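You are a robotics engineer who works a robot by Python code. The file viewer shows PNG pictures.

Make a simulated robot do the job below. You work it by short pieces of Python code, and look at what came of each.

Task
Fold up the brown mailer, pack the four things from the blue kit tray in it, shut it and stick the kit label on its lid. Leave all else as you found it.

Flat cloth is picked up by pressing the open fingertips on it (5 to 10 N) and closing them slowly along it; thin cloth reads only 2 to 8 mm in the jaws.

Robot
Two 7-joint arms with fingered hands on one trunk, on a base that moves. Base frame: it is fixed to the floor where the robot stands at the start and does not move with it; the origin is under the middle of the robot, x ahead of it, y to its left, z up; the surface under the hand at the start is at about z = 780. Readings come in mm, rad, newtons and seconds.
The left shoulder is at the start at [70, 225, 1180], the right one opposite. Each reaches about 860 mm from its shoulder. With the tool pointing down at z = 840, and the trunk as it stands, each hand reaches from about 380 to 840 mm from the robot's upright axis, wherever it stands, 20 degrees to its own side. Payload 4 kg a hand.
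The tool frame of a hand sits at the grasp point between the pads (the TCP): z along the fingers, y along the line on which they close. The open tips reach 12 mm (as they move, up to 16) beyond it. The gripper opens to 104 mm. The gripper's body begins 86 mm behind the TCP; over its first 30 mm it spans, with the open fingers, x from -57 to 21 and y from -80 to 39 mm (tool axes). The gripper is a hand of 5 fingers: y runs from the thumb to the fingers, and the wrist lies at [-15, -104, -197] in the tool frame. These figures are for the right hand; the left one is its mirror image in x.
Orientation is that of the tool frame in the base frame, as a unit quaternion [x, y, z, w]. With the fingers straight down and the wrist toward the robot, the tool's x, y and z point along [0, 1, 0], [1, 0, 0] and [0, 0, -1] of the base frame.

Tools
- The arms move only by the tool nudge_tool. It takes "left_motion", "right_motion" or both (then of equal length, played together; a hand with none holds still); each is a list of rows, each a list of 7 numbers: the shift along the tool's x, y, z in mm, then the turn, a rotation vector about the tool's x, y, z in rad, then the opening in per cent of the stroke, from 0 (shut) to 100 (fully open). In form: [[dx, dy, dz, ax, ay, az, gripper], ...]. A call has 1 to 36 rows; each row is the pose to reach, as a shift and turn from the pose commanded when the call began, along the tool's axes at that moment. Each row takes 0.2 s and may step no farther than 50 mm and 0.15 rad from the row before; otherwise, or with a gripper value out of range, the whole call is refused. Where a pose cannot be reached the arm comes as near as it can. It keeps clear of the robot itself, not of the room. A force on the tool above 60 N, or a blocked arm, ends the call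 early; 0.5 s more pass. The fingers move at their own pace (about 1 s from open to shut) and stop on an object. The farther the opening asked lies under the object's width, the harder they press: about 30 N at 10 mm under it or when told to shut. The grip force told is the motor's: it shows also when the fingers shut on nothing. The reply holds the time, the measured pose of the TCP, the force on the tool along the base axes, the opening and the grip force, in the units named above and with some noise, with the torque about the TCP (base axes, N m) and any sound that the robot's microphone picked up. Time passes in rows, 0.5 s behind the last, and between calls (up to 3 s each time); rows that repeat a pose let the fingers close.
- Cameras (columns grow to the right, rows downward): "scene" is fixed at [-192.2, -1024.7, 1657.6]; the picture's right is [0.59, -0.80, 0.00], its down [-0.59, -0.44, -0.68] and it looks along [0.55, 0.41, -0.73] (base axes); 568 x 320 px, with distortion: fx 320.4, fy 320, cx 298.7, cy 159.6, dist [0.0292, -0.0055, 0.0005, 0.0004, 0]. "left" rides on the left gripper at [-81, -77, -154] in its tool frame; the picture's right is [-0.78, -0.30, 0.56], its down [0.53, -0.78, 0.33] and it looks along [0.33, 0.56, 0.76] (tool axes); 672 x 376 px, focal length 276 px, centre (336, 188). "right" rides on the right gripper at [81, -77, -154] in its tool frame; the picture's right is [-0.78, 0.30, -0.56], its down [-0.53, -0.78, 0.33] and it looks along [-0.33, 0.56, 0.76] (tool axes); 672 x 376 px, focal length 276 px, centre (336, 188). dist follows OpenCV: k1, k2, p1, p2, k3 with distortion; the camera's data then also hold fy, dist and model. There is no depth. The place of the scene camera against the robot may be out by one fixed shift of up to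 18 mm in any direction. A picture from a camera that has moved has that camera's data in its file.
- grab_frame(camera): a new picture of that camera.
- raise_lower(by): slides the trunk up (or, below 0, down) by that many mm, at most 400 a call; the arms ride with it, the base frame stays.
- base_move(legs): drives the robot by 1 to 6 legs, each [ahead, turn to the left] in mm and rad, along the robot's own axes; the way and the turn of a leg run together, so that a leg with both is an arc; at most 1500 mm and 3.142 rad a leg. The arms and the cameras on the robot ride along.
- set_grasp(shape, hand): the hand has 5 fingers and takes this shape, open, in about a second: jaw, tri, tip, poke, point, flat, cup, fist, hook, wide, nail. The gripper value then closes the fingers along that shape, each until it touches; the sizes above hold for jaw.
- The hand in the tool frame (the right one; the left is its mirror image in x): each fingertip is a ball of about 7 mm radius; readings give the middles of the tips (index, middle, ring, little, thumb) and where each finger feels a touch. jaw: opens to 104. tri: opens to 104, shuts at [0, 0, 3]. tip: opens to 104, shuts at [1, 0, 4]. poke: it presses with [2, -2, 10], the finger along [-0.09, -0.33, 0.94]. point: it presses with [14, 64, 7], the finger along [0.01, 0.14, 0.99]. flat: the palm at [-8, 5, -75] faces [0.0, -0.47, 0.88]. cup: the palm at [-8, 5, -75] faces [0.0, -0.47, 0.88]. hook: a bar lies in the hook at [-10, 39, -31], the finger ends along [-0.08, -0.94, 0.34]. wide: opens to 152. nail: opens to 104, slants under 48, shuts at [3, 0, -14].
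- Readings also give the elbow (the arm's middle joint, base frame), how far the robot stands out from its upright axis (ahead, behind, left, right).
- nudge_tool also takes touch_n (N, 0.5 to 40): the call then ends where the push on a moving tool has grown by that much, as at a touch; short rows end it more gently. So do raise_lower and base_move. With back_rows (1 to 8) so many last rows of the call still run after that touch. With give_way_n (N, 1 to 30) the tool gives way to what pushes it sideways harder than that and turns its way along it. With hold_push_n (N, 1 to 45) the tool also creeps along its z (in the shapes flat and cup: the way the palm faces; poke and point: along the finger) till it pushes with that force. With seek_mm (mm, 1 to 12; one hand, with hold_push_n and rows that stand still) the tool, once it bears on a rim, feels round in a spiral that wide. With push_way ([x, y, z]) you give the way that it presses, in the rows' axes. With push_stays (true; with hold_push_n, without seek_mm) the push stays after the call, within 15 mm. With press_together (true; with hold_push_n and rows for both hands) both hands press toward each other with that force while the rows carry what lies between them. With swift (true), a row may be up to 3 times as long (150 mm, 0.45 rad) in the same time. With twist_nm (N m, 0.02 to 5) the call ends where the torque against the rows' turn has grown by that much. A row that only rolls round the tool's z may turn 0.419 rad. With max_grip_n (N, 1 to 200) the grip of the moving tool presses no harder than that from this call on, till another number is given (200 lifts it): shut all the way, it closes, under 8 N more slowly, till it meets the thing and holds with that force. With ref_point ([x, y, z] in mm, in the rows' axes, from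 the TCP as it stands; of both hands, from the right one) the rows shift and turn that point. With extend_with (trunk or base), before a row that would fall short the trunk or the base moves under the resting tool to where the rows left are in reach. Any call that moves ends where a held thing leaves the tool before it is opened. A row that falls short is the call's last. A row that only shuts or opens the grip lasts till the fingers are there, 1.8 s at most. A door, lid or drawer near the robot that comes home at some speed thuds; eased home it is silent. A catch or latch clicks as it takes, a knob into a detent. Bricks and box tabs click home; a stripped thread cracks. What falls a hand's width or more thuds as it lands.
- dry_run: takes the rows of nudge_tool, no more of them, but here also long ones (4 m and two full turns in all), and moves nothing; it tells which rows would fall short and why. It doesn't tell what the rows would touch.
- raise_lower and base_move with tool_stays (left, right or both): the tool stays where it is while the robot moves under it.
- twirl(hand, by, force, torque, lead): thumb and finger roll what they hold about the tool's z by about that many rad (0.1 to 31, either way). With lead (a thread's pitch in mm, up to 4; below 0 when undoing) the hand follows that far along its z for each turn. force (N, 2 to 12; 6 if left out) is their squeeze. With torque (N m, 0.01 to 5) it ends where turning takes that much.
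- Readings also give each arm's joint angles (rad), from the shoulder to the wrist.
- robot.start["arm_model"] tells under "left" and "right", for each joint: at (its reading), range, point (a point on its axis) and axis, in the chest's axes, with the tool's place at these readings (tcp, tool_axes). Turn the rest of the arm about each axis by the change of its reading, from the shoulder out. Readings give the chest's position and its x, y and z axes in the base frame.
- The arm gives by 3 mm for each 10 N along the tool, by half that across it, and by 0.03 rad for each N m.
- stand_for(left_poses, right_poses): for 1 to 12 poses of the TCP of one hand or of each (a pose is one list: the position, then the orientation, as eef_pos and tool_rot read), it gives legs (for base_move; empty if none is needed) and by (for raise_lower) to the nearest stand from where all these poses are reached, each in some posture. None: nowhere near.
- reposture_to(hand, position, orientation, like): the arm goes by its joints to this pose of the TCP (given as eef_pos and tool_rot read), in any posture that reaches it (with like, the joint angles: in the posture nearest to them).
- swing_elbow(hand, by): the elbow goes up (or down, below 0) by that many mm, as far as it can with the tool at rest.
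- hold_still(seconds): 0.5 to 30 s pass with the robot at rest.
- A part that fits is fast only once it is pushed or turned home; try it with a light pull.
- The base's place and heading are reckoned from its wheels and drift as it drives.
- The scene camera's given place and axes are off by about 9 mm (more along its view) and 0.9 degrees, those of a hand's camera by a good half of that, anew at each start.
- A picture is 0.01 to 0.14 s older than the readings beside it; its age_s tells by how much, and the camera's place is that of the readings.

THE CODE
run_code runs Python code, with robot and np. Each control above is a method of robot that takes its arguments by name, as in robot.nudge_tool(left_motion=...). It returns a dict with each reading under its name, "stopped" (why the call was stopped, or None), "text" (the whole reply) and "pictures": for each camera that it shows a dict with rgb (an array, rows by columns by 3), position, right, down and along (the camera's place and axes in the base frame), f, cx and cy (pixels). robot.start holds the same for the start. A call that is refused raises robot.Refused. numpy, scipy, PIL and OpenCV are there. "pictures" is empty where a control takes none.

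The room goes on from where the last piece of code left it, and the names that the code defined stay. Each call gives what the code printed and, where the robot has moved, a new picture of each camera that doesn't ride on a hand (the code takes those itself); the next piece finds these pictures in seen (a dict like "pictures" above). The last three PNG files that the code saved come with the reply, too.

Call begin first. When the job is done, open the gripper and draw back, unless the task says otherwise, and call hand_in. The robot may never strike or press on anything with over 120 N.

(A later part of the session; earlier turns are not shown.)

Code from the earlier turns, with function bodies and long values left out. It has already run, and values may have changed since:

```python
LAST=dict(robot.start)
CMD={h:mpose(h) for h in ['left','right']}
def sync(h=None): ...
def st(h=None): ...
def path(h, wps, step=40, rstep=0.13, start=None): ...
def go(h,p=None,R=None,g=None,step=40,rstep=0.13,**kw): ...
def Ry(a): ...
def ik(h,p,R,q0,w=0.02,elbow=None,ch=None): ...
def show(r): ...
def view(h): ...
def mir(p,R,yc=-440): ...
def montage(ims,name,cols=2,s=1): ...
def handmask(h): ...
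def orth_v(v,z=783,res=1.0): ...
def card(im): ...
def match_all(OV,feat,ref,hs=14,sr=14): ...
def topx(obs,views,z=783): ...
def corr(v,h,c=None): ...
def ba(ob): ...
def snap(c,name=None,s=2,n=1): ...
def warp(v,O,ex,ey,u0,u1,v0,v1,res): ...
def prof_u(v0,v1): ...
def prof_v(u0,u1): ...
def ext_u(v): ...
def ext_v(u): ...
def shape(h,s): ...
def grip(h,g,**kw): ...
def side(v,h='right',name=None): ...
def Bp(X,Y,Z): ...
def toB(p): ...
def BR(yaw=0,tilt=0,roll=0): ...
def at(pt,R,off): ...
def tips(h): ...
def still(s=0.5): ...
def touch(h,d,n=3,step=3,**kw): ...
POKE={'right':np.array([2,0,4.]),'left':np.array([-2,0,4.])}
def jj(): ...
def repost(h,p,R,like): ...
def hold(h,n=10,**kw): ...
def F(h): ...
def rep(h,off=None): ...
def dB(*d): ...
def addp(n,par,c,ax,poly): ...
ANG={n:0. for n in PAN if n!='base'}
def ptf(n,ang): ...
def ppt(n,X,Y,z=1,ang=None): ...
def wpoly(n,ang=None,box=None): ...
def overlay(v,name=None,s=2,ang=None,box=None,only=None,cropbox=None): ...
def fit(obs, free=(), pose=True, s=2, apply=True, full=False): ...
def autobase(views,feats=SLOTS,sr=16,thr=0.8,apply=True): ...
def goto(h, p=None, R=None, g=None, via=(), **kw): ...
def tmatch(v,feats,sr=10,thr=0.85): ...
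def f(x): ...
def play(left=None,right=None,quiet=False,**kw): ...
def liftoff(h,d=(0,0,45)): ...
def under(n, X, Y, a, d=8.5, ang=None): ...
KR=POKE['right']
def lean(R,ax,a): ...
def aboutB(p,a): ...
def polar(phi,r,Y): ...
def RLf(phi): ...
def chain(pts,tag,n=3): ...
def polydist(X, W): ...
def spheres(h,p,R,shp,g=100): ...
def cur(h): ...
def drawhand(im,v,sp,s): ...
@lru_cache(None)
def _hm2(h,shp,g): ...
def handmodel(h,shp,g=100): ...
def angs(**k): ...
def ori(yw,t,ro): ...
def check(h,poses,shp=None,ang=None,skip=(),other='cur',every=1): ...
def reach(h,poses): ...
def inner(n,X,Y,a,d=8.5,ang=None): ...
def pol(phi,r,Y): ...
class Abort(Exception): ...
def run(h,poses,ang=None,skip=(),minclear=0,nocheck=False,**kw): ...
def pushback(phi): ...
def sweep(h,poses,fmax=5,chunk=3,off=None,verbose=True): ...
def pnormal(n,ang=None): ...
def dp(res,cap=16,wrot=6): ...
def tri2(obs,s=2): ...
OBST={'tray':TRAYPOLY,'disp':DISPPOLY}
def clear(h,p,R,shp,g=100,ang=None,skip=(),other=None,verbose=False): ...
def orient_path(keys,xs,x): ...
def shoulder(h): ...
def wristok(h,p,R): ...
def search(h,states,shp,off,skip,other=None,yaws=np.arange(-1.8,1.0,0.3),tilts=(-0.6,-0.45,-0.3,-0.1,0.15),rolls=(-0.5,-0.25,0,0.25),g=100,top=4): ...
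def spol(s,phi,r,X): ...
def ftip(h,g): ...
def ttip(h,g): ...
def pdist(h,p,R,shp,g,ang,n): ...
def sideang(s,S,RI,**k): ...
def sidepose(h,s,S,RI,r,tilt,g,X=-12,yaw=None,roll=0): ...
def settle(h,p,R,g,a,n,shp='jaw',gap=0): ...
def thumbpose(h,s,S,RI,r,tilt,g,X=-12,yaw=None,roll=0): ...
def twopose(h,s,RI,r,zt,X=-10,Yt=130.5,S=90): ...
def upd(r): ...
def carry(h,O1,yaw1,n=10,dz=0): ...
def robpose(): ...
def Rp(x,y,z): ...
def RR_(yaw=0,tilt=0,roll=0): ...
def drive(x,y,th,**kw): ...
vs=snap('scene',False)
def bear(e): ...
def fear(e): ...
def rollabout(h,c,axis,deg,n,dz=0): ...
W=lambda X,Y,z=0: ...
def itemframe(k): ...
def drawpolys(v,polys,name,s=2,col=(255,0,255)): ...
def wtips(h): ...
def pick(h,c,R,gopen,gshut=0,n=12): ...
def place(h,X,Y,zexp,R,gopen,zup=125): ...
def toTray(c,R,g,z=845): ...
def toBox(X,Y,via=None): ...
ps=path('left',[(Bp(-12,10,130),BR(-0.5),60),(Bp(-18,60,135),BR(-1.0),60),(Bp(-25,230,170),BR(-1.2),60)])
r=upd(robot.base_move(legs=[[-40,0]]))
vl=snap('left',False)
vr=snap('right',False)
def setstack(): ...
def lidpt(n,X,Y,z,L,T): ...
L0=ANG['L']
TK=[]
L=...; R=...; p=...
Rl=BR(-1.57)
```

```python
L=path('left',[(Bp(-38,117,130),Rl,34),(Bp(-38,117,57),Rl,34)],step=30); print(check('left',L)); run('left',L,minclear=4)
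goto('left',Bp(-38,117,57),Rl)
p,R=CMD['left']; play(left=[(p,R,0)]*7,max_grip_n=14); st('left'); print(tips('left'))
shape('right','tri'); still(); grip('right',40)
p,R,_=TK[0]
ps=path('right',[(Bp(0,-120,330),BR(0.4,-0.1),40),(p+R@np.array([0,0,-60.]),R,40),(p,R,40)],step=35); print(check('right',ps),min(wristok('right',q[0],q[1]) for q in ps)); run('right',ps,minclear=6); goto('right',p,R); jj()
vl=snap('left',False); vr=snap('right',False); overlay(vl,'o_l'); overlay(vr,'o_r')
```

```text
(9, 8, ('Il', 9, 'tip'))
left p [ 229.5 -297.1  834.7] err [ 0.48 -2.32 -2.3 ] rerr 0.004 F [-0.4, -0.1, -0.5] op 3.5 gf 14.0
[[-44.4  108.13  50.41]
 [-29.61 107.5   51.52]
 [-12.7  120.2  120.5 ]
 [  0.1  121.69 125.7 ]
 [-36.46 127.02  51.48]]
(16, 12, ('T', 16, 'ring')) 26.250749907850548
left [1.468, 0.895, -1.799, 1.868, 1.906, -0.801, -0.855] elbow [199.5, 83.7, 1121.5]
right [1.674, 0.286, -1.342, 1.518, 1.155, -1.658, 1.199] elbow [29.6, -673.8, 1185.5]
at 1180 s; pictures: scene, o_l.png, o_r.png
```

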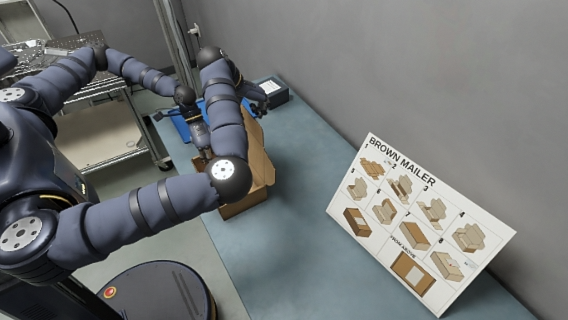

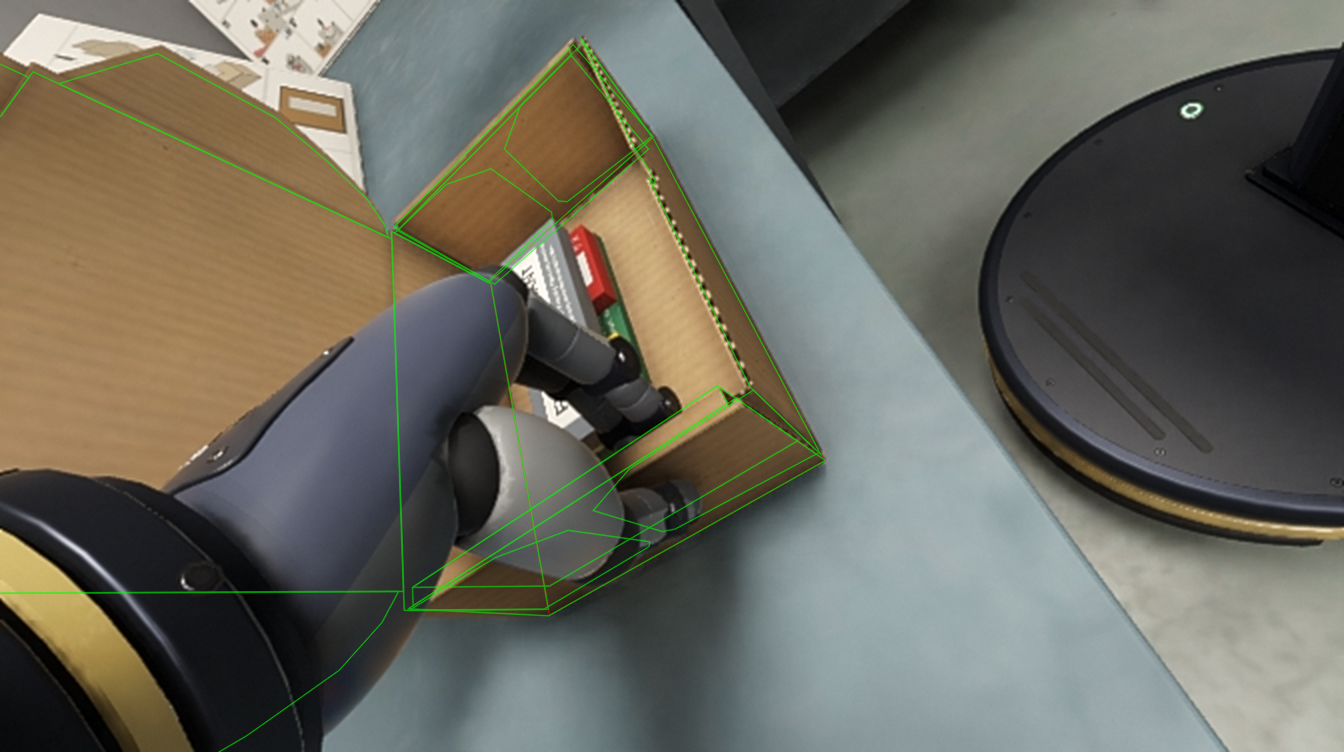

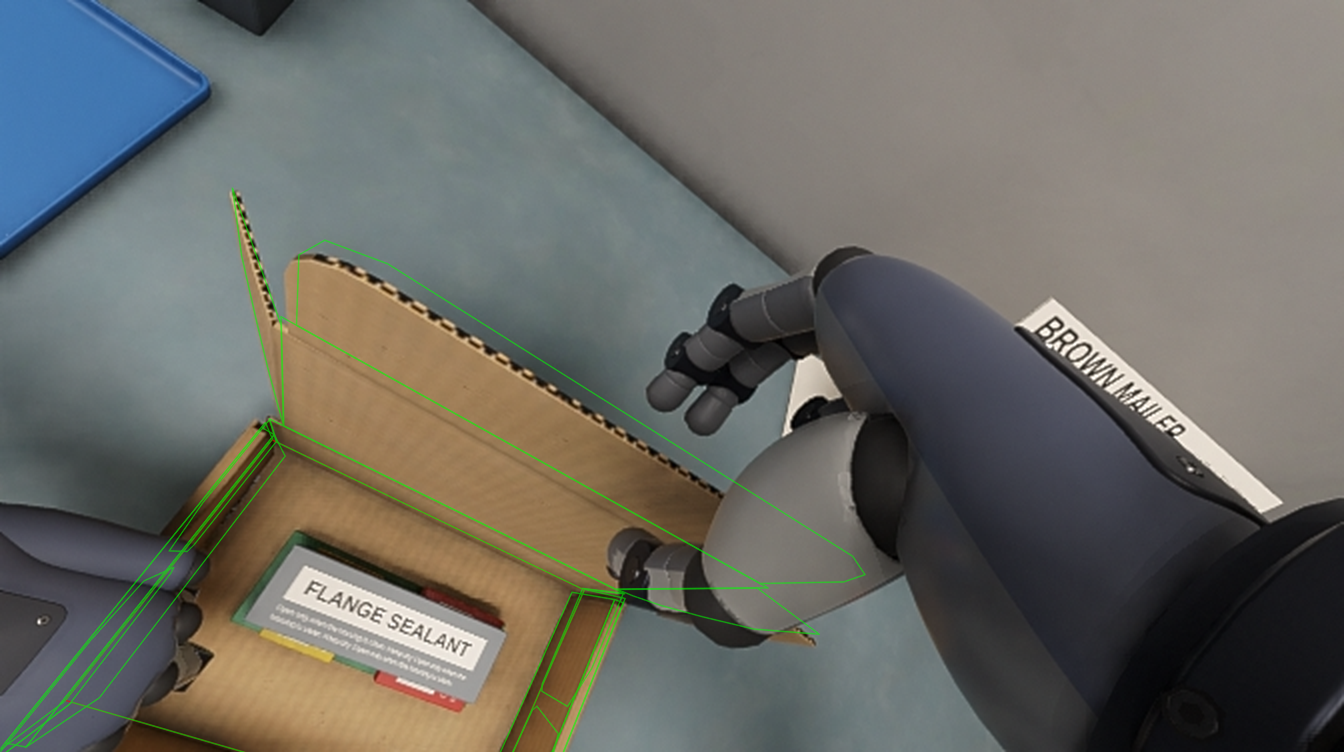

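```python
p,R=CMD['right']; p=p+dB(-4,0,0); play(right=[(p,R,25)]+[(p,R,0)]*7,max_grip_n=20); st('right'); print(tips('right')[[0,1,4]])
seq=[]
for a,b in zip(TK[0:5],TK[1:6]): seq+=path('right',[b],step=10,rstep=0.1,start=a)
sweep('right',seq,fmax=13,chunk=2); st(); print(tips('right')[[0,1,4]])
vr=snap('right',False); overlay(vr,'o_r',ang=angs(L=L0-1,T=46)); vs=snap('scene',False); overlay(vs,'o_s',ang=angs(L=L0-1,T=46),s=5,cropbox=(800,350,1600,1150))
```

```text
right p [ 305.9 -468.8 1060.1] err [ 1.33 -1.69 -1.41] rerr 0.005 F [0.2, 0.9, 0.0] op 0.0 gf 19.6
[[101.13 -10.18 275.3 ]
 [101.61 -23.59 276.42]
 [ 90.44 -16.14 278.69]]
[[0.4, -0.1, -0.3], [0.5, 0.7, -0.2], [0.0, -0.1, 4.1], [-0.4, -1.0, 9.6], [-1.7, -1.3, 14.9]]
right pt [ 63.09 -15.58 276.9 ] F [-1.65 -1.31 14.9 ] touch [[8.6, 1.6, 2.7], [-7.7, 2.9, 3.3], None, None, [0.1, -1.9, 3.2]]
Traceback (most recent call last):
  File "code171", line 4, in <module>
    sweep('right',seq,fmax=13,chunk=2); st(); print(tips('right')[[0,1,4]])
    ~~~~~^^^^^^^^^^^^^^^^^^^^^^^^^^^^^
  File "code77", line 11, in sweep
    print(log); rep(h,off); raise Abort(f'at {i+len(seg)} of {len(poses)} F={f}')
                            ^^^^^^^^^^^^^^^^^^^^^^^^^^^^^^^^^^^^^^^^^^^^^^^^^^^^^
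Abort: at 10 of 10 F=[-1.65 -1.31 14.9 ]
at 1189 s; pictures: scene
```

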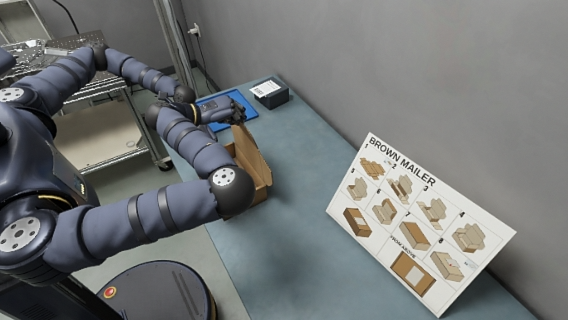

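```python
st(); print(tips('right')[[0,1,4]])
vr=snap('right',False); overlay(vr,'o_r',ang=angs(L=L0-1,T=46)); vl=snap('left',False); overlay(vl,'o_l',ang=angs(L=L0-1,T=46)); vs=snap('scene',False); overlay(vs,'o_s',ang=angs(L=L0-1,T=46),s=5,cropbox=(800,350,1600,1150))
```

```text
left p [ 230.3 -296.6  836.4] err [ 1.28 -1.82 -0.6 ] rerr 0.004 F [1.7, -1.6, -0.7] op 2.4 gf 14.3
right p [ 273.7 -455.4 1056.9] err [ 0.39 -0.78  7.85] rerr 0.010 F [-1.0, -0.9, 14.5] op 0.0 gf 20.1
[[ 70.07  -6.39 275.98]
 [ 70.85 -24.3  277.26]
 [ 59.26 -16.55 272.26]]
at 1189 s; pictures: o_r.png, o_l.png, o_s.png
```

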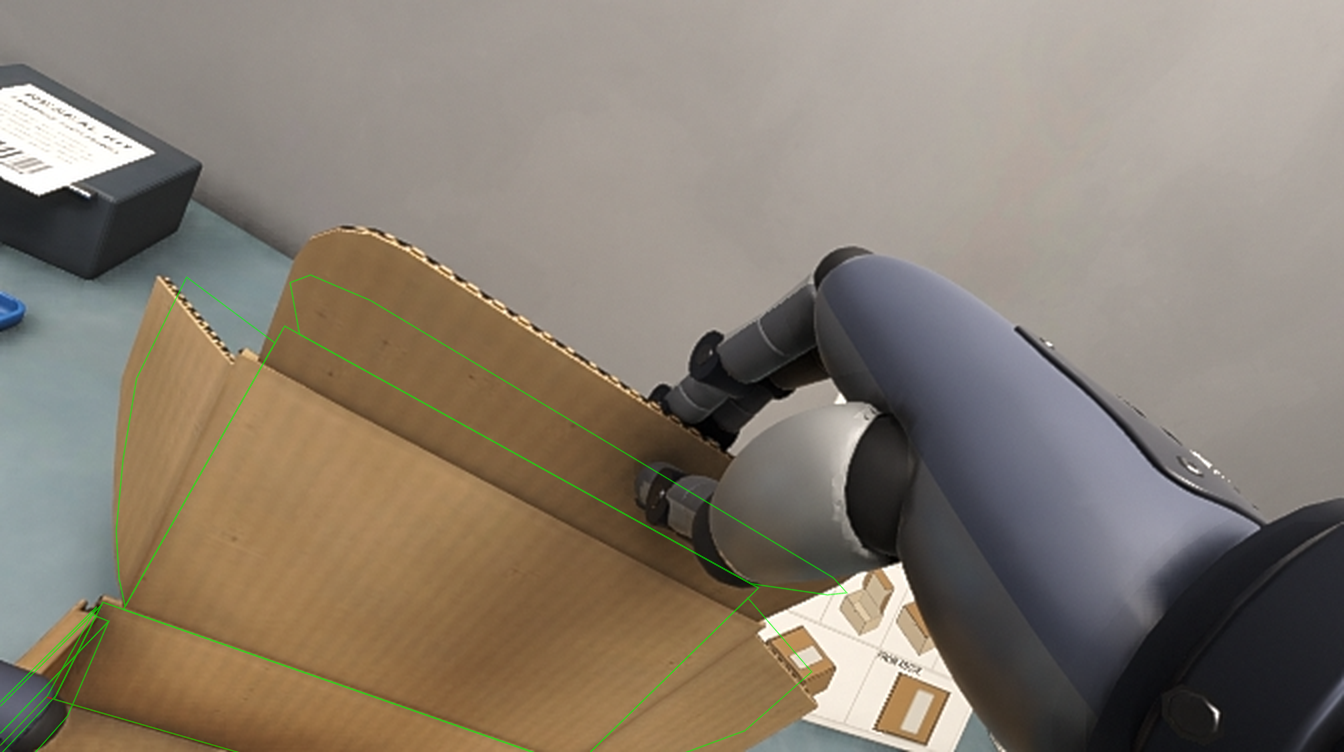

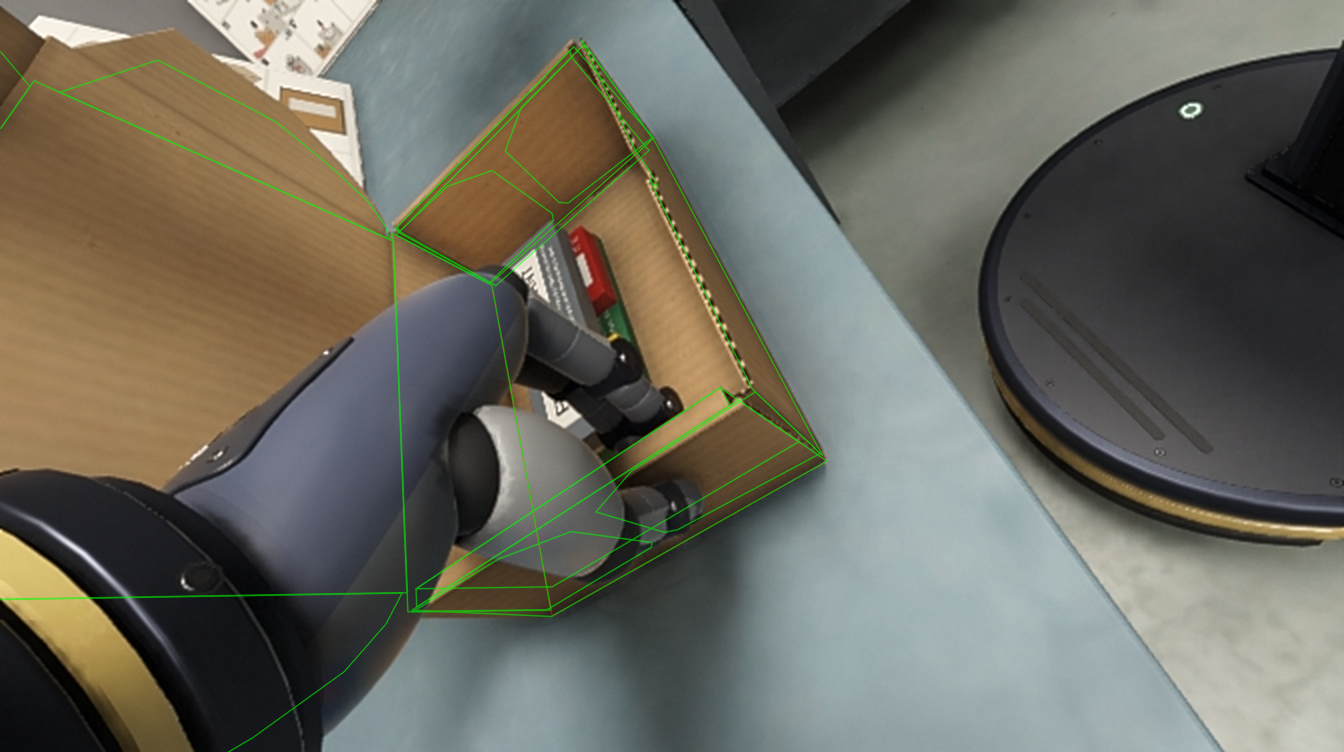

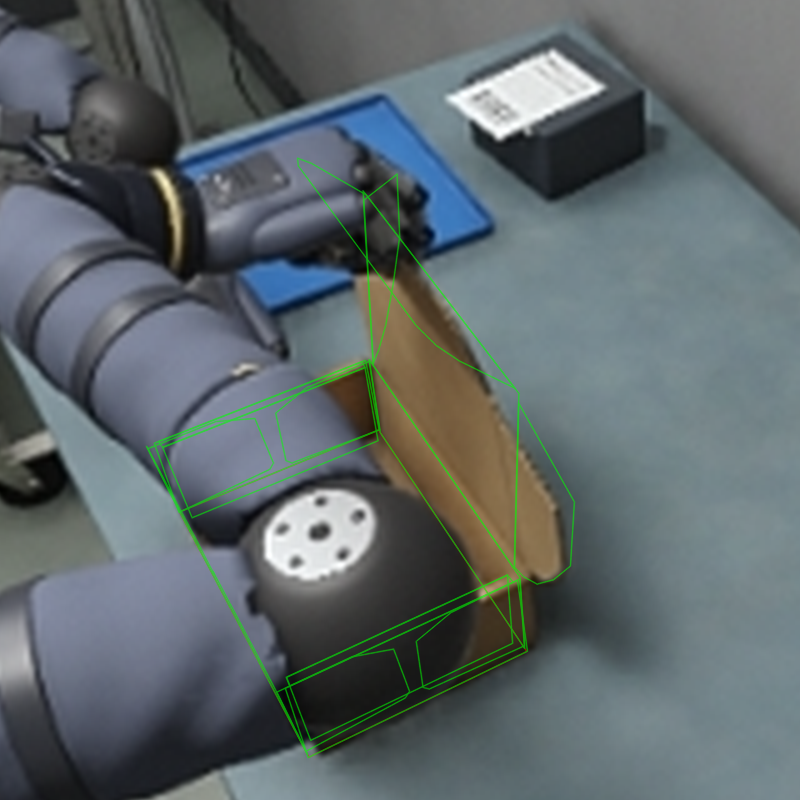

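```python
a_,_=fit([(vr,'L',303.5,110,244,350),(vr,'L',303.5,-110,765,624),(vr,'T',(374,84),(374,-84),450,272),(vr,'T',(374,84),(374,-84),620,380),(vl,'L',303.5,-110,48,40),(vr,'L',152.5,110,124,606)],free=('L','T','B'),pose=False,apply=False)
print(toB(Bp(*ppt('L',303.5,0,1,a_))), LAST['right_torque'])
```

```text
d [ 0.  0.  0.  0. -0.  0.] yaw -21.8 {'L': np.float64(4.8), 'T': np.float64(11.9), 'B': np.float64(87.0)} res [ 1.19  0.78  1.34  0.67  0.52 -0.53  1.47  1.29  0.35  0.62]
[ 76.69  -0.   226.83] [-0.02, 0.01, 0.0]
at 1189 s; pictures: none, as the robot has not moved
```

```python
seq=[]
for a,b in zip(TK[5:8],TK[6:9]): seq+=path('right',[b],step=10,rstep=0.07,start=a)
sweep('right',seq,fmax=22,chunk=1); st(); print(tips('right')[[0,1,4]])
vr=snap('right',False); overlay(vr,'o_r',ang=angs(L=L0-7,T=76)); vl=snap('left',False); overlay(vl,'o_l',ang=angs(L=L0-7,T=76))
```

```text
WARN right off by [0.37 0.15 9.21]
WARN right off by [ 0.34  0.08 10.07]
WARN right off by [-0.04 -0.05  9.68]
[[-1.7, -1.1, 16.6], [-1.7, -1.9, 18.8], [-1.2, -1.6, 19.2], [-1.0, -1.6, 12.9], [-1.0, -1.7, 10.2], [-0.9, 1.5, 9.4]]
right pt [ 64.35 -13.35 252.4 ] F [-0.88  1.53  9.45] touch [[5.3, 3.6, 4.8], [-11.7, 4.5, 3.6], None, None, [-0.7, 0.3, 1.5]]
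left p [ 230.6 -296.4  836.8] err [ 1.58 -1.62 -0.2 ] rerr 0.004 F [0.3, -0.9, 0.6] op 2.5 gf 13.7
right p [ 275.7 -453.8 1032.4] err [1.26 1.28 3.71] rerr 0.008 F [0.5, 1.0, 8.8] op 0.8 gf 20.4
[[ 73.18  -7.07 255.23]
 [ 72.26 -25.17 256.63]
 [ 62.57 -13.94 249.1 ]]
at 1194 s; pictures: scene, o_r.png, o_l.png
```

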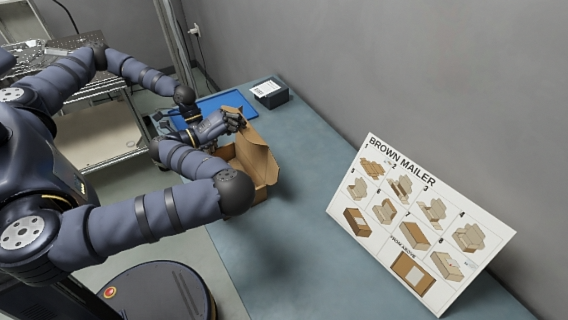

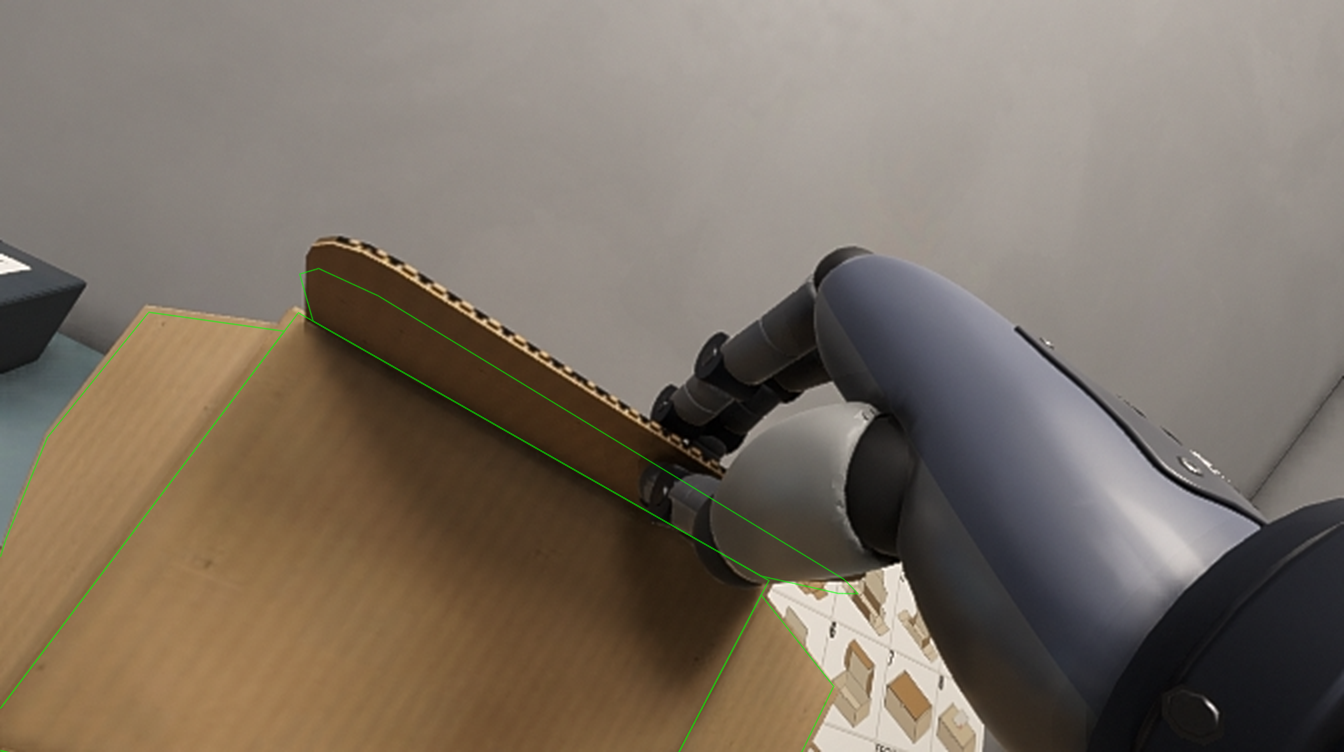

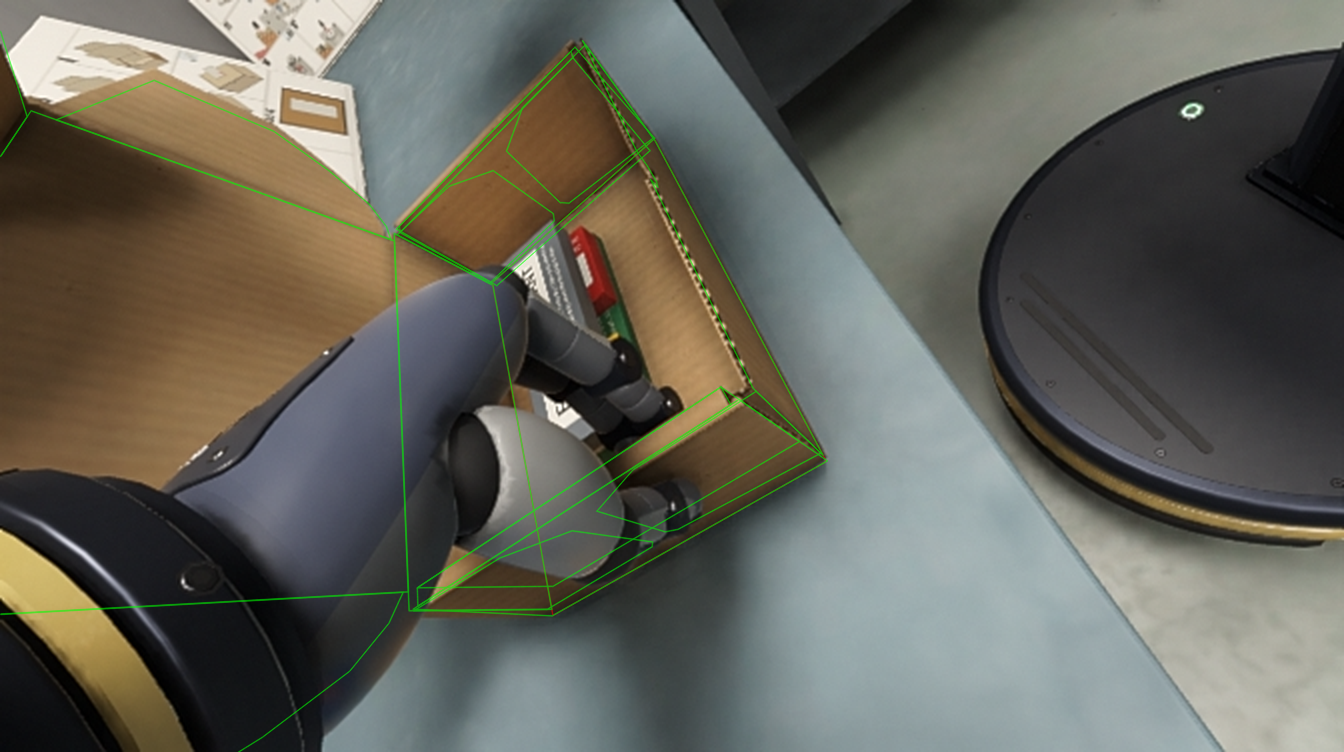

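```python
seq=[]
for a,b in zip(TK[8:11],TK[9:12]): seq+=path('right',[b],step=10,rstep=0.07,start=a)
sweep('right',seq,fmax=16,chunk=2); st(); print(tips('right')[[0,1,4]])
vr=snap('right',False); overlay(vr,'o_r',ang=angs(L=L0-9,T=97))
back=[]
for T,L,tl in [(92,L0-8,-1.14),(84,L0-7,-1.04),(76,L0-5,-0.95),(68,L0-3,-0.85),(62,L0-2,-0.8)]:
    R=BR(0,tl); c=lidpt('T',303.5+51,-15,1,L,T); back.append((at(c,R,[0,0,3.5]),R,0))
sweep('right',back,fmax=16,chunk=2)
p,R=CMD['right']; play(right=[(p,R,40)]*5); go('right',p+R@np.array([0,0,-55.]),step=20)
vr=snap('right',False); overlay(vr,'o_r2',ang=angs(L=L0,T=58))
```

```text
[[-0.8, 0.0, 8.1], [-0.7, 0.3, 7.6], [-0.5, 0.5, 7.5]]
right pt [ 64.18 -15.89 229.9 ] F [-0.48  0.54  7.51] touch [[6.0, 3.3, 5.7], [-6.9, 3.5, 5.1], None, None, [0.6, 0.5, 0.5]]
left p [ 230.6 -296.3  836.5] err [ 1.58 -1.52 -0.5 ] rerr 0.002 F [-0.1, -0.8, 0.6] op 3.0 gf 14.4
right p [ 274.6 -456.1 1009.9] err [ 0.78 -1.27  2.51] rerr 0.011 F [0.1, 0.9, 6.7] op 0.2 gf 19.9
[[ 72.02  -8.72 236.17]
 [ 71.72 -22.22 235.9 ]
 [ 64.46 -15.87 224.39]]
[[-0.2, -1.7, 4.4], [-0.2, -0.2, 2.8], [0.3, -0.5, 2.5]]
right pt [ 58.07 -15.43 257.6 ] F [ 0.28 -0.53  2.48] touch [[10.6, 1.7, 5.6], [-6.8, 1.7, 5.3], None, None, [1.0, -2.2, 1.0]]
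at 1203 s; pictures: scene, o_r.png, o_r2.png
```

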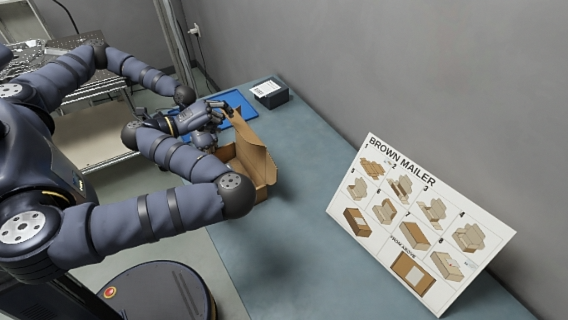

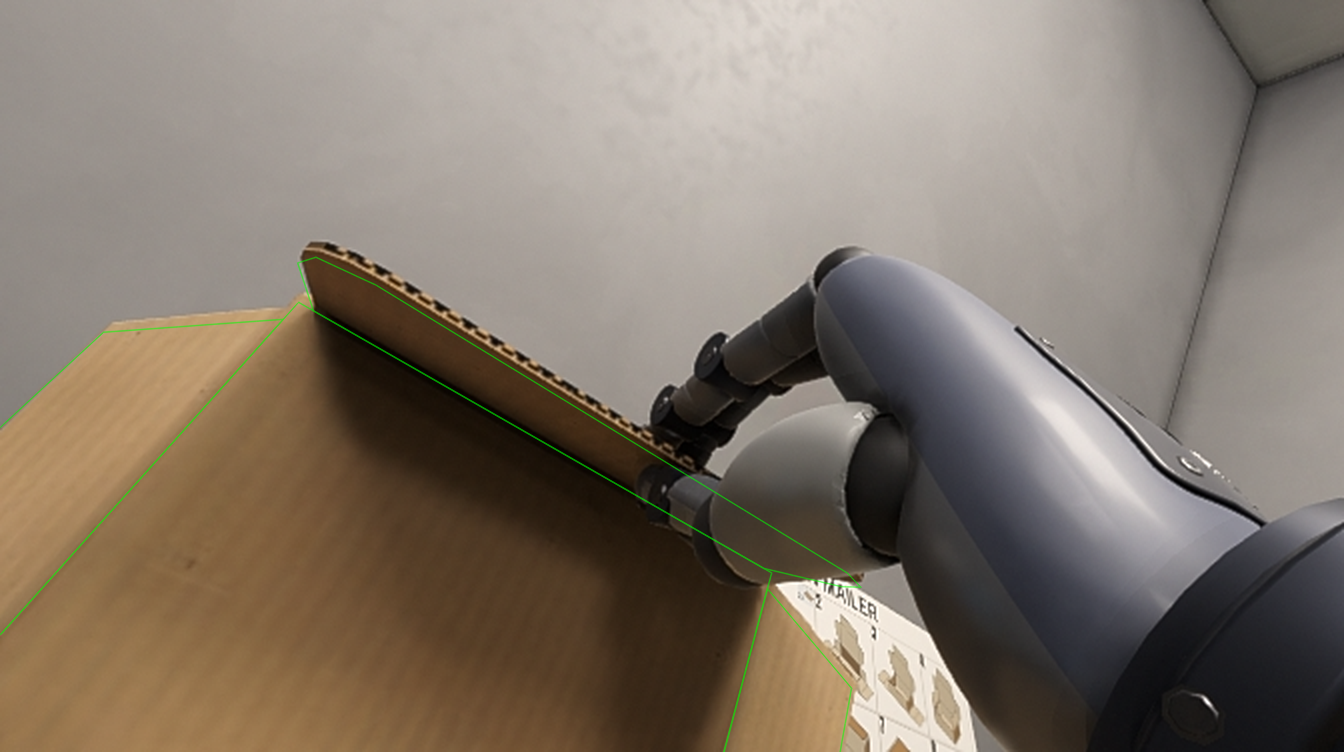

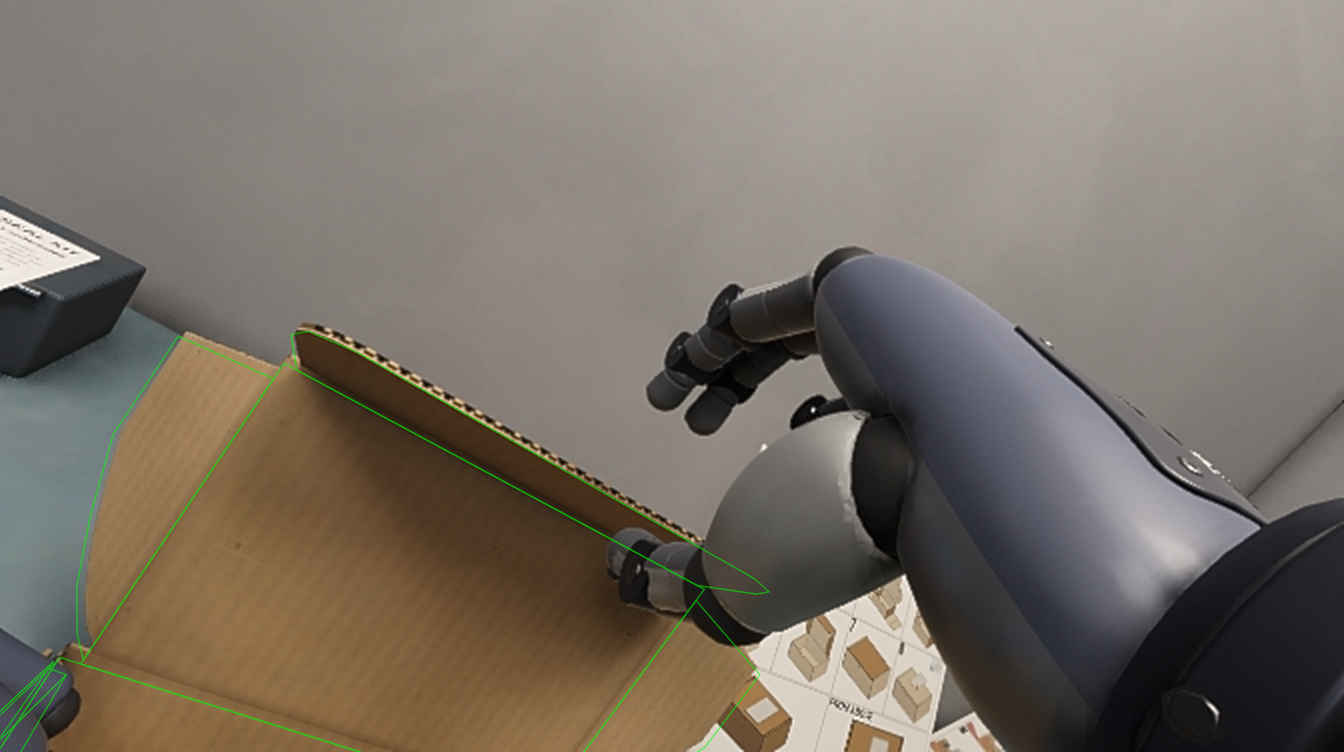

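```python
ANG.update(T=57,L=-3.5)
SKF=[('tip','base'),('ttip','base'),('tip','table'),('ttip','table'),('fing','base'),('fing','table')]
for p,R,g in [(Bp(-46,30,13),BR(-1.57),90),(Bp(2,40,13),BR(0),88),(Bp(0,45,13),BR(-0.2),92),(Bp(-48,40,13),BR(-1.57,0,-0.1),80)]:
    print(toB(p),clear('left',p,R,'tri',g,verbose=True,skip=SKF)[:5],round(wristok('left',p,R)))
oth=spheres('left',Bp(-46,30,13),BR(-1.57),'tri',90)
ds=[0,20,40,60,80,95,108]
def Lof(D,L0=-3.5): return L0+np.interp(D,[-45,-25,0,20,45,70,90,110],[0,2,4,7,7,4,0,-2])
def dstate(t,D,X=222,d=52):
    s=1 if t=='l' else -1; a=angs(L=Lof(D)); a['D'+t]=D; return under('D'+t,X,s*(110+d),D,ang=a),a
states=[dstate('r',D) for D in ds]
res=search('right',states,'poke',KR,[('tip','Dr'),('outer','Dr')],other=oth,yaws=np.arange(0.5,1.9,0.2),tilts=(-1.1,-0.9,-0.7,-0.5,-0.3),rolls=(-0.25,0,0.25,0.5,0.7))
keys,cl=dp(res,cap=18); print(keys,cl,[round(wristok('right',at(c,BR(*k),KR),BR(*k))) for k,(c,a) in zip(keys,states)])
```

```text
[-46.  30.  13.] [('stack', 0, 'ring'), ('F', 15, 'tip'), ('Il', 15, 'thumb'), ('base', 22, 'thumb'), ('FEl', 24, 'thumb')] 183
[ 2. 40. 13.] [('stack', 0, 'ring'), ('B', 9, 'fing'), ('Il', 18, 'little'), ('Rl', 18, 'little'), ('F', 19, 'thumb')] 143
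[-0. 45. 13.] [('stack', 0, 'ring'), ('B', 9, 'fing'), ('F', 16, 'ttip'), ('Il', 18, 'little'), ('Rl', 18, 'little')] 137
[-48.  40.  13.] [('stack', -3, 'ring'), ('Il', 9, 'thumb'), ('F', 12, 'tip'), ('Rl', 16, 'thumb'), ('FEl', 17, 'thumb')] 182
(1.5, -1.1, 0.25) [20, 24, 26, 27, 27, 22, 14]
(1.1, -1.1, 0.5) [12, 24, 27, 28, 28, 27, 18]
(1.1, -0.9, 0.5) [11, 25, 26, 26, 26, 20, 12]
(0.9, -1.1, 0.7) [11, 26, 28, 29, 29, 28, 18]
[(1.5, -1.1, 0.25), (1.7, -1.1, 0), (1.7, -1.1, 0), (1.7, -1.1, 0), (1.7, -1.1, 0), (1.7, -1.1, 0), (1.7, -1.1, 0)] [20, 22, 24, 26, 27, 26, 20] [12, 37, 54, 67, 76, 79, 79]
at 1203 s; pictures: none, as the robot has not moved
```

```python
print(clear('left',Bp(1,35,13),BR(0),'jaw',88,verbose=True,skip=SKF)[:5])
ps=path('right',[(Bp(-30,-120,290),BR(0.6,-0.7),40),(Bp(0,-290,220),BR(1.3,-0.9,0.2),40)]); print(check('right',ps),min(wristok('right',q[0],q[1]) for q in ps)); run('right',ps,minclear=8)
shape('right','poke')
p,R=CMD['left']; play(left=[(p,R,36)]*4,max_grip_n=200); run('left',path('left',[(p+[0,0,70],R,40),(Bp(-40,110,140),R,40)]),minclear=2)
shape('left','jaw'); still(); grip('left',88)
L=path('left',[(Bp(-30,60,125),BR(-0.7),88),(Bp(-12,35,112),BR(0,-0.1),88),(Bp(1,35,70),BR(0),88),(Bp(1,35,20),BR(0),88)],step=30); print(check('left',L),min(wristok('left',q[0],q[1]) for q in L))
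```

```text
[('stack', 9, 'tip'), ('B', 10, 'fing'), ('F', 18, 'thumb'), ('L', 19, 'fing'), ('Il', 21, 'little')]
(34, 0, ('T', 34, 'tip')) -35.47412628359902
Traceback (most recent call last):
  File "code177", line 2, in <module>
    ps=path('right',[(Bp(-30,-120,290),BR(0.6,-0.7),40),(Bp(0,-290,220),BR(1.3,-0.9,0.2),40)]); print(check('right',ps),min(wristok('right',q[0],q[1]) for q in ps)); run('right',ps,minclear=8)
                                                                                                                                                                      ~~~^^^^^^^^^^^^^^^^^^^^^^^
  File "code71", line 8, in run
    if 'every row is in reach' not in t: raise Abort(t)
                                         ^^^^^^^^^^^^^^
Abort: right hand would fall short: row 3, 4, 5, 6, 7, 8, 9, 10, 11, 12 (row 3: joint 4 at its end (1 is at the shoulder); short by 21.0 mm and 0.122 rad; another posture of the arm reaches the last pose; with extend_with the robot looks for a place from which the ro
at 1203 s; pictures: scene
```

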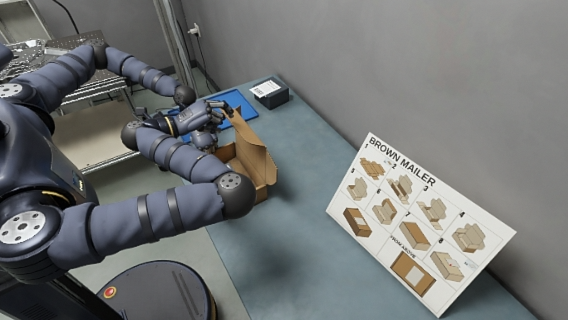

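```python
p,R=CMD['right']
ps=path('right',[(p+dB(0,0,35),R,40),(Bp(45,-30,345),BR(0.6,-0.75),40),(Bp(40,-150,330),BR(1.2,-0.8),40),(Bp(20,-290,230),BR(1.4,-0.9,0.2),40)]); print(check('right',ps),min(wristok('right',q[0],q[1]) for q in ps)); run('right',ps,minclear=8)
shape('right','poke')
p,R=CMD['left']; play(left=[(p,R,36)]*4,max_grip_n=200); run('left',path('left',[(p+[0,0,70],R,40),(Bp(-40,110,140),R,40)]),minclear=2)
shape('left','jaw'); still(); grip('left',88)
L=path('left',[(Bp(-30,50,125),BR(-0.7),88),(Bp(-8,35,112),BR(0,-0.1),88),(Bp(1,35,70),BR(0),88),(Bp(1,35,20),BR(0),88)],step=30); print(check('left',L),min(wristok('left',q[0],q[1]) for q in L)); jj()
vl=snap('left',False); vr=snap('right',False); overlay(vl,'o_l'); overlay(vr,'o_r')
```

```text
(40, 7, ('T', 40, 'ttip')) 35.23130627139051
(6, 16, ('base', 6, 'tip')) 77.45676024143057
left [1.588, 0.913, -1.738, 1.93, 1.958, -0.909, -0.757] elbow [195.0, 87.1, 1160.5]
right [1.719, 1.141, -2.173, 1.328, 0.244, 1.408, 1.253] elbow [-200.3, -823.3, 1172.2]
at 1215 s; pictures: scene, o_l.png, o_r.png
```

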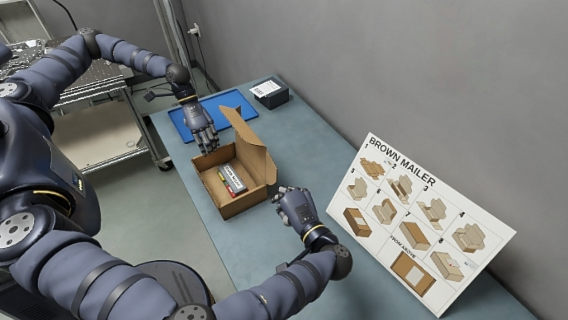

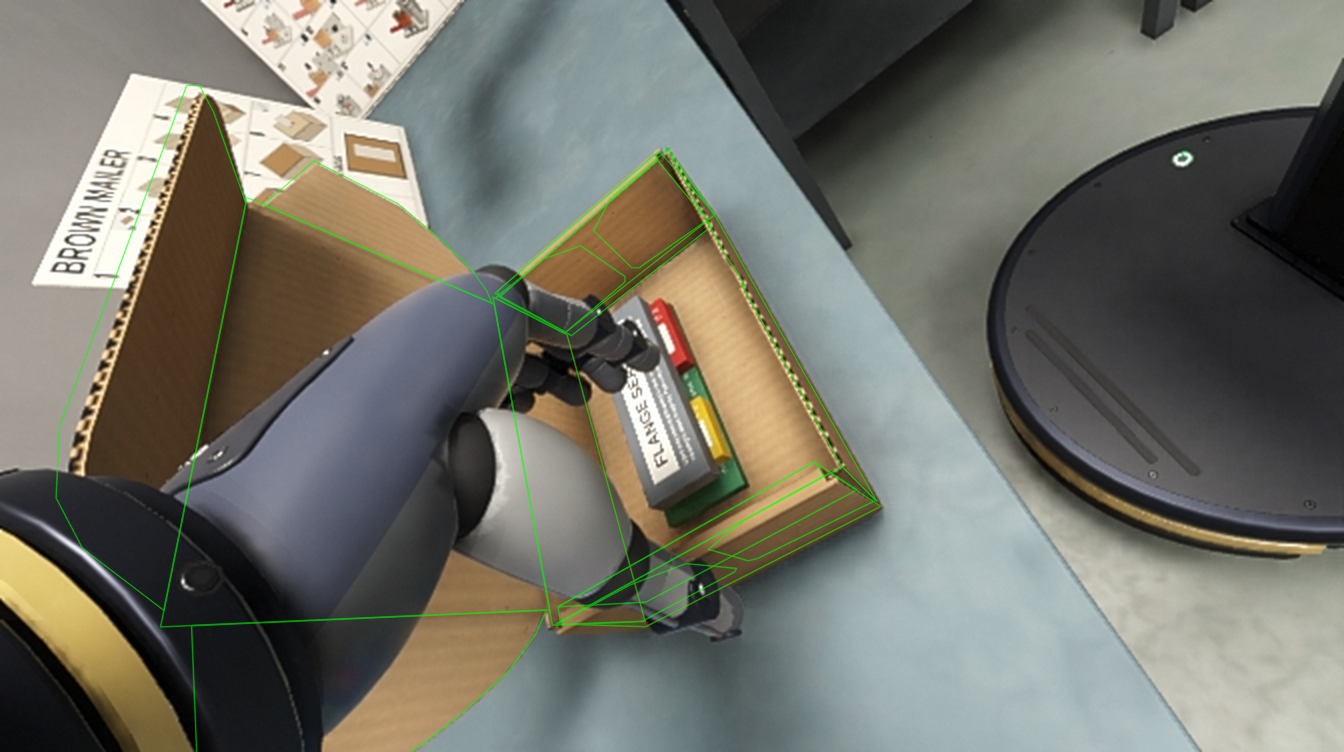

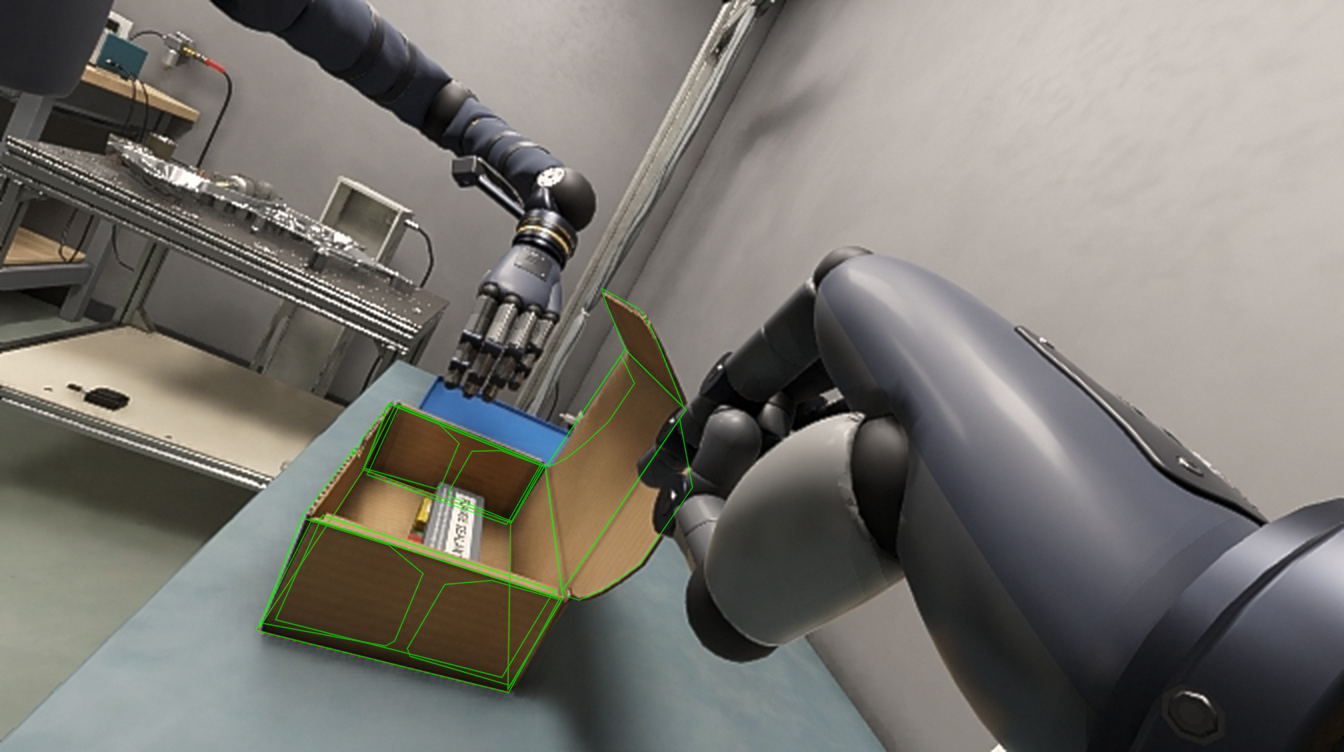

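```python
ANG['T']=54
run('left',L,minclear=4); hold('left',18); st('left'); print(tips('left')); oth=cur('left')
keys=[(1.3,-1.05,0.35),(1.4,-1.05,0.25),(1.5,-1.05,0.15),(1.55,-1.05,0.1),(1.55,-1.05,0.1),(1.55,-1.05,0.05),(1.6,-1.05,0.05)]
def dflap(t,D):
    h='left' if t=='l' else 'right'; k=[np.interp(D,ds,[kk[i] for kk in keys]) for i in range(3)]
    R=BR(*k) if t=='r' else BR(-k[0],k[1],-k[2]); c,a=dstate(t,D); return (at(c,R,POKE[h]),R,100),a
for D in range(0,111,15):
    (p,R,_),a=dflap('r',D); print(D,round(wristok('right',p,R)),clear('right',p,R,'poke',100,ang=a,other=oth,skip=[('tip','Dr'),('outer','Dr')],verbose=True)[:3])
p,R,_=dflap('r',0)[0]
app=path('right',[(p+dB(18,-60,10),R,100),(p+dB(16,0,0),R,100)],step=30)
print(check('right',app),reach('right',app+[dflap('r',D)[0] for D in range(0,111,10)]))
```

```text
left p [ 239.  -386.7  793.3] err [0. 0. 0.] rerr 0.000 F [-2.2, 3.4, 18.6] op 89.7 gf 0.0
[[ 58.76  30.06  10.45]
 [ 57.43  46.56  11.4 ]
 [ 59.75  62.36  14.53]
 [ 57.86  78.08  30.97]
 [-50.06  35.43   9.81]]
0 34 [('Dr', 12, 'thumb'), ('L', 44, 'tip'), ('Sr', 74, 'tip')]
15 48 [('Dr', 22, 'index'), ('L', 44, 'tip'), ('Sr', 73, 'tip')]
30 61 [('Dr', 24, 'index'), ('L', 44, 'tip'), ('T', 69, 'mid')]
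45 72 [('Dr', 25, 'index'), ('L', 44, 'tip'), ('T', 64, 'mid')]
60 81 [('Dr', 25, 'index'), ('L', 44, 'tip'), ('T', 60, 'mid')]
75 88 [('Dr', 26, 'index'), ('L', 36, 'ring'), ('T', 53, 'ring')]
90 98 [('Dr', 27, 'index'), ('L', 30, 'ring'), ('T', 46, 'ring')]
105 95 [('L', 22, 'ring'), ('Dr', 27, 'index'), ('T', 38, 'ring')]
(8, 7, ('Dr', 8, 'index')) every row is in reach
at 1220 s; pictures: scene
```

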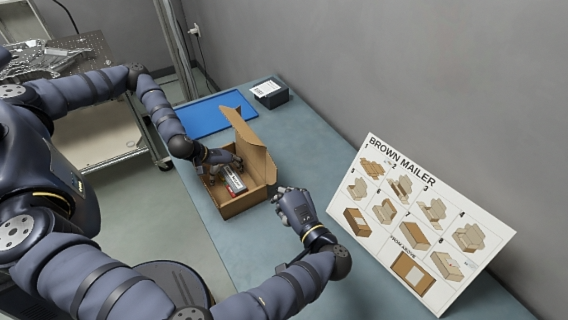

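```python
ds=[0,20,40,60,80,95,108,128]
keys=[(1.3,-1.05,0.35),(1.4,-1.05,0.25),(1.5,-1.05,0.15),(1.55,-1.05,0.1),(1.5,-1.05,0.1),(1.45,-1.05,0.1),(1.38,-1.05,0.12),(1.25,-1.05,0.2)]
for D in (95,110,120,128):
    (p,R,_),a=dflap('r',D); print(D,round(wristok('right',p,R)),clear('right',p,R,'poke',100,ang=a,other=oth,skip=[('tip','Dr'),('outer','Dr')],verbose=True)[:4])
run('right',app,minclear=5)
sweep('right',[dflap('r',D)[0] for D in range(0,61,10)],fmax=5,chunk=3,off=KR)
a=dflap('r',60)[1]; vl=snap('left',False); vr=snap('right',False); overlay(vl,'o_l',ang=a); overlay(vr,'o_r',ang=a)
```

```text
95 113 [('Dr', 27, 'index'), ('L', 29, 'ring'), ('T', 46, 'ring'), ('Rr', 66, 'tip')]
110 125 [('L', 23, 'ring'), ('Dr', 28, 'index'), ('T', 40, 'ring'), ('Sr', 68, 'thumb')]
120 129 [('L', 18, 'ring'), ('Dr', 28, 'index'), ('T', 35, 'ring'), ('Rr', 65, 'thumb')]
128 132 [('L', 13, 'ring'), ('Dr', 26, 'ring'), ('T', 31, 'ring'), ('Sr', 63, 'thumb')]
[[1.3, -0.4, -1.0], [2.5, -1.8, 1.4], [1.4, -2.1, 1.1]]
right pt [  43.28 -144.15  146.51] F [ 1.42 -2.13  1.14] touch [[7.7, -7.9, 7.0], None, None, None, None]
at 1226 s; pictures: scene, o_l.png, o_r.png
```

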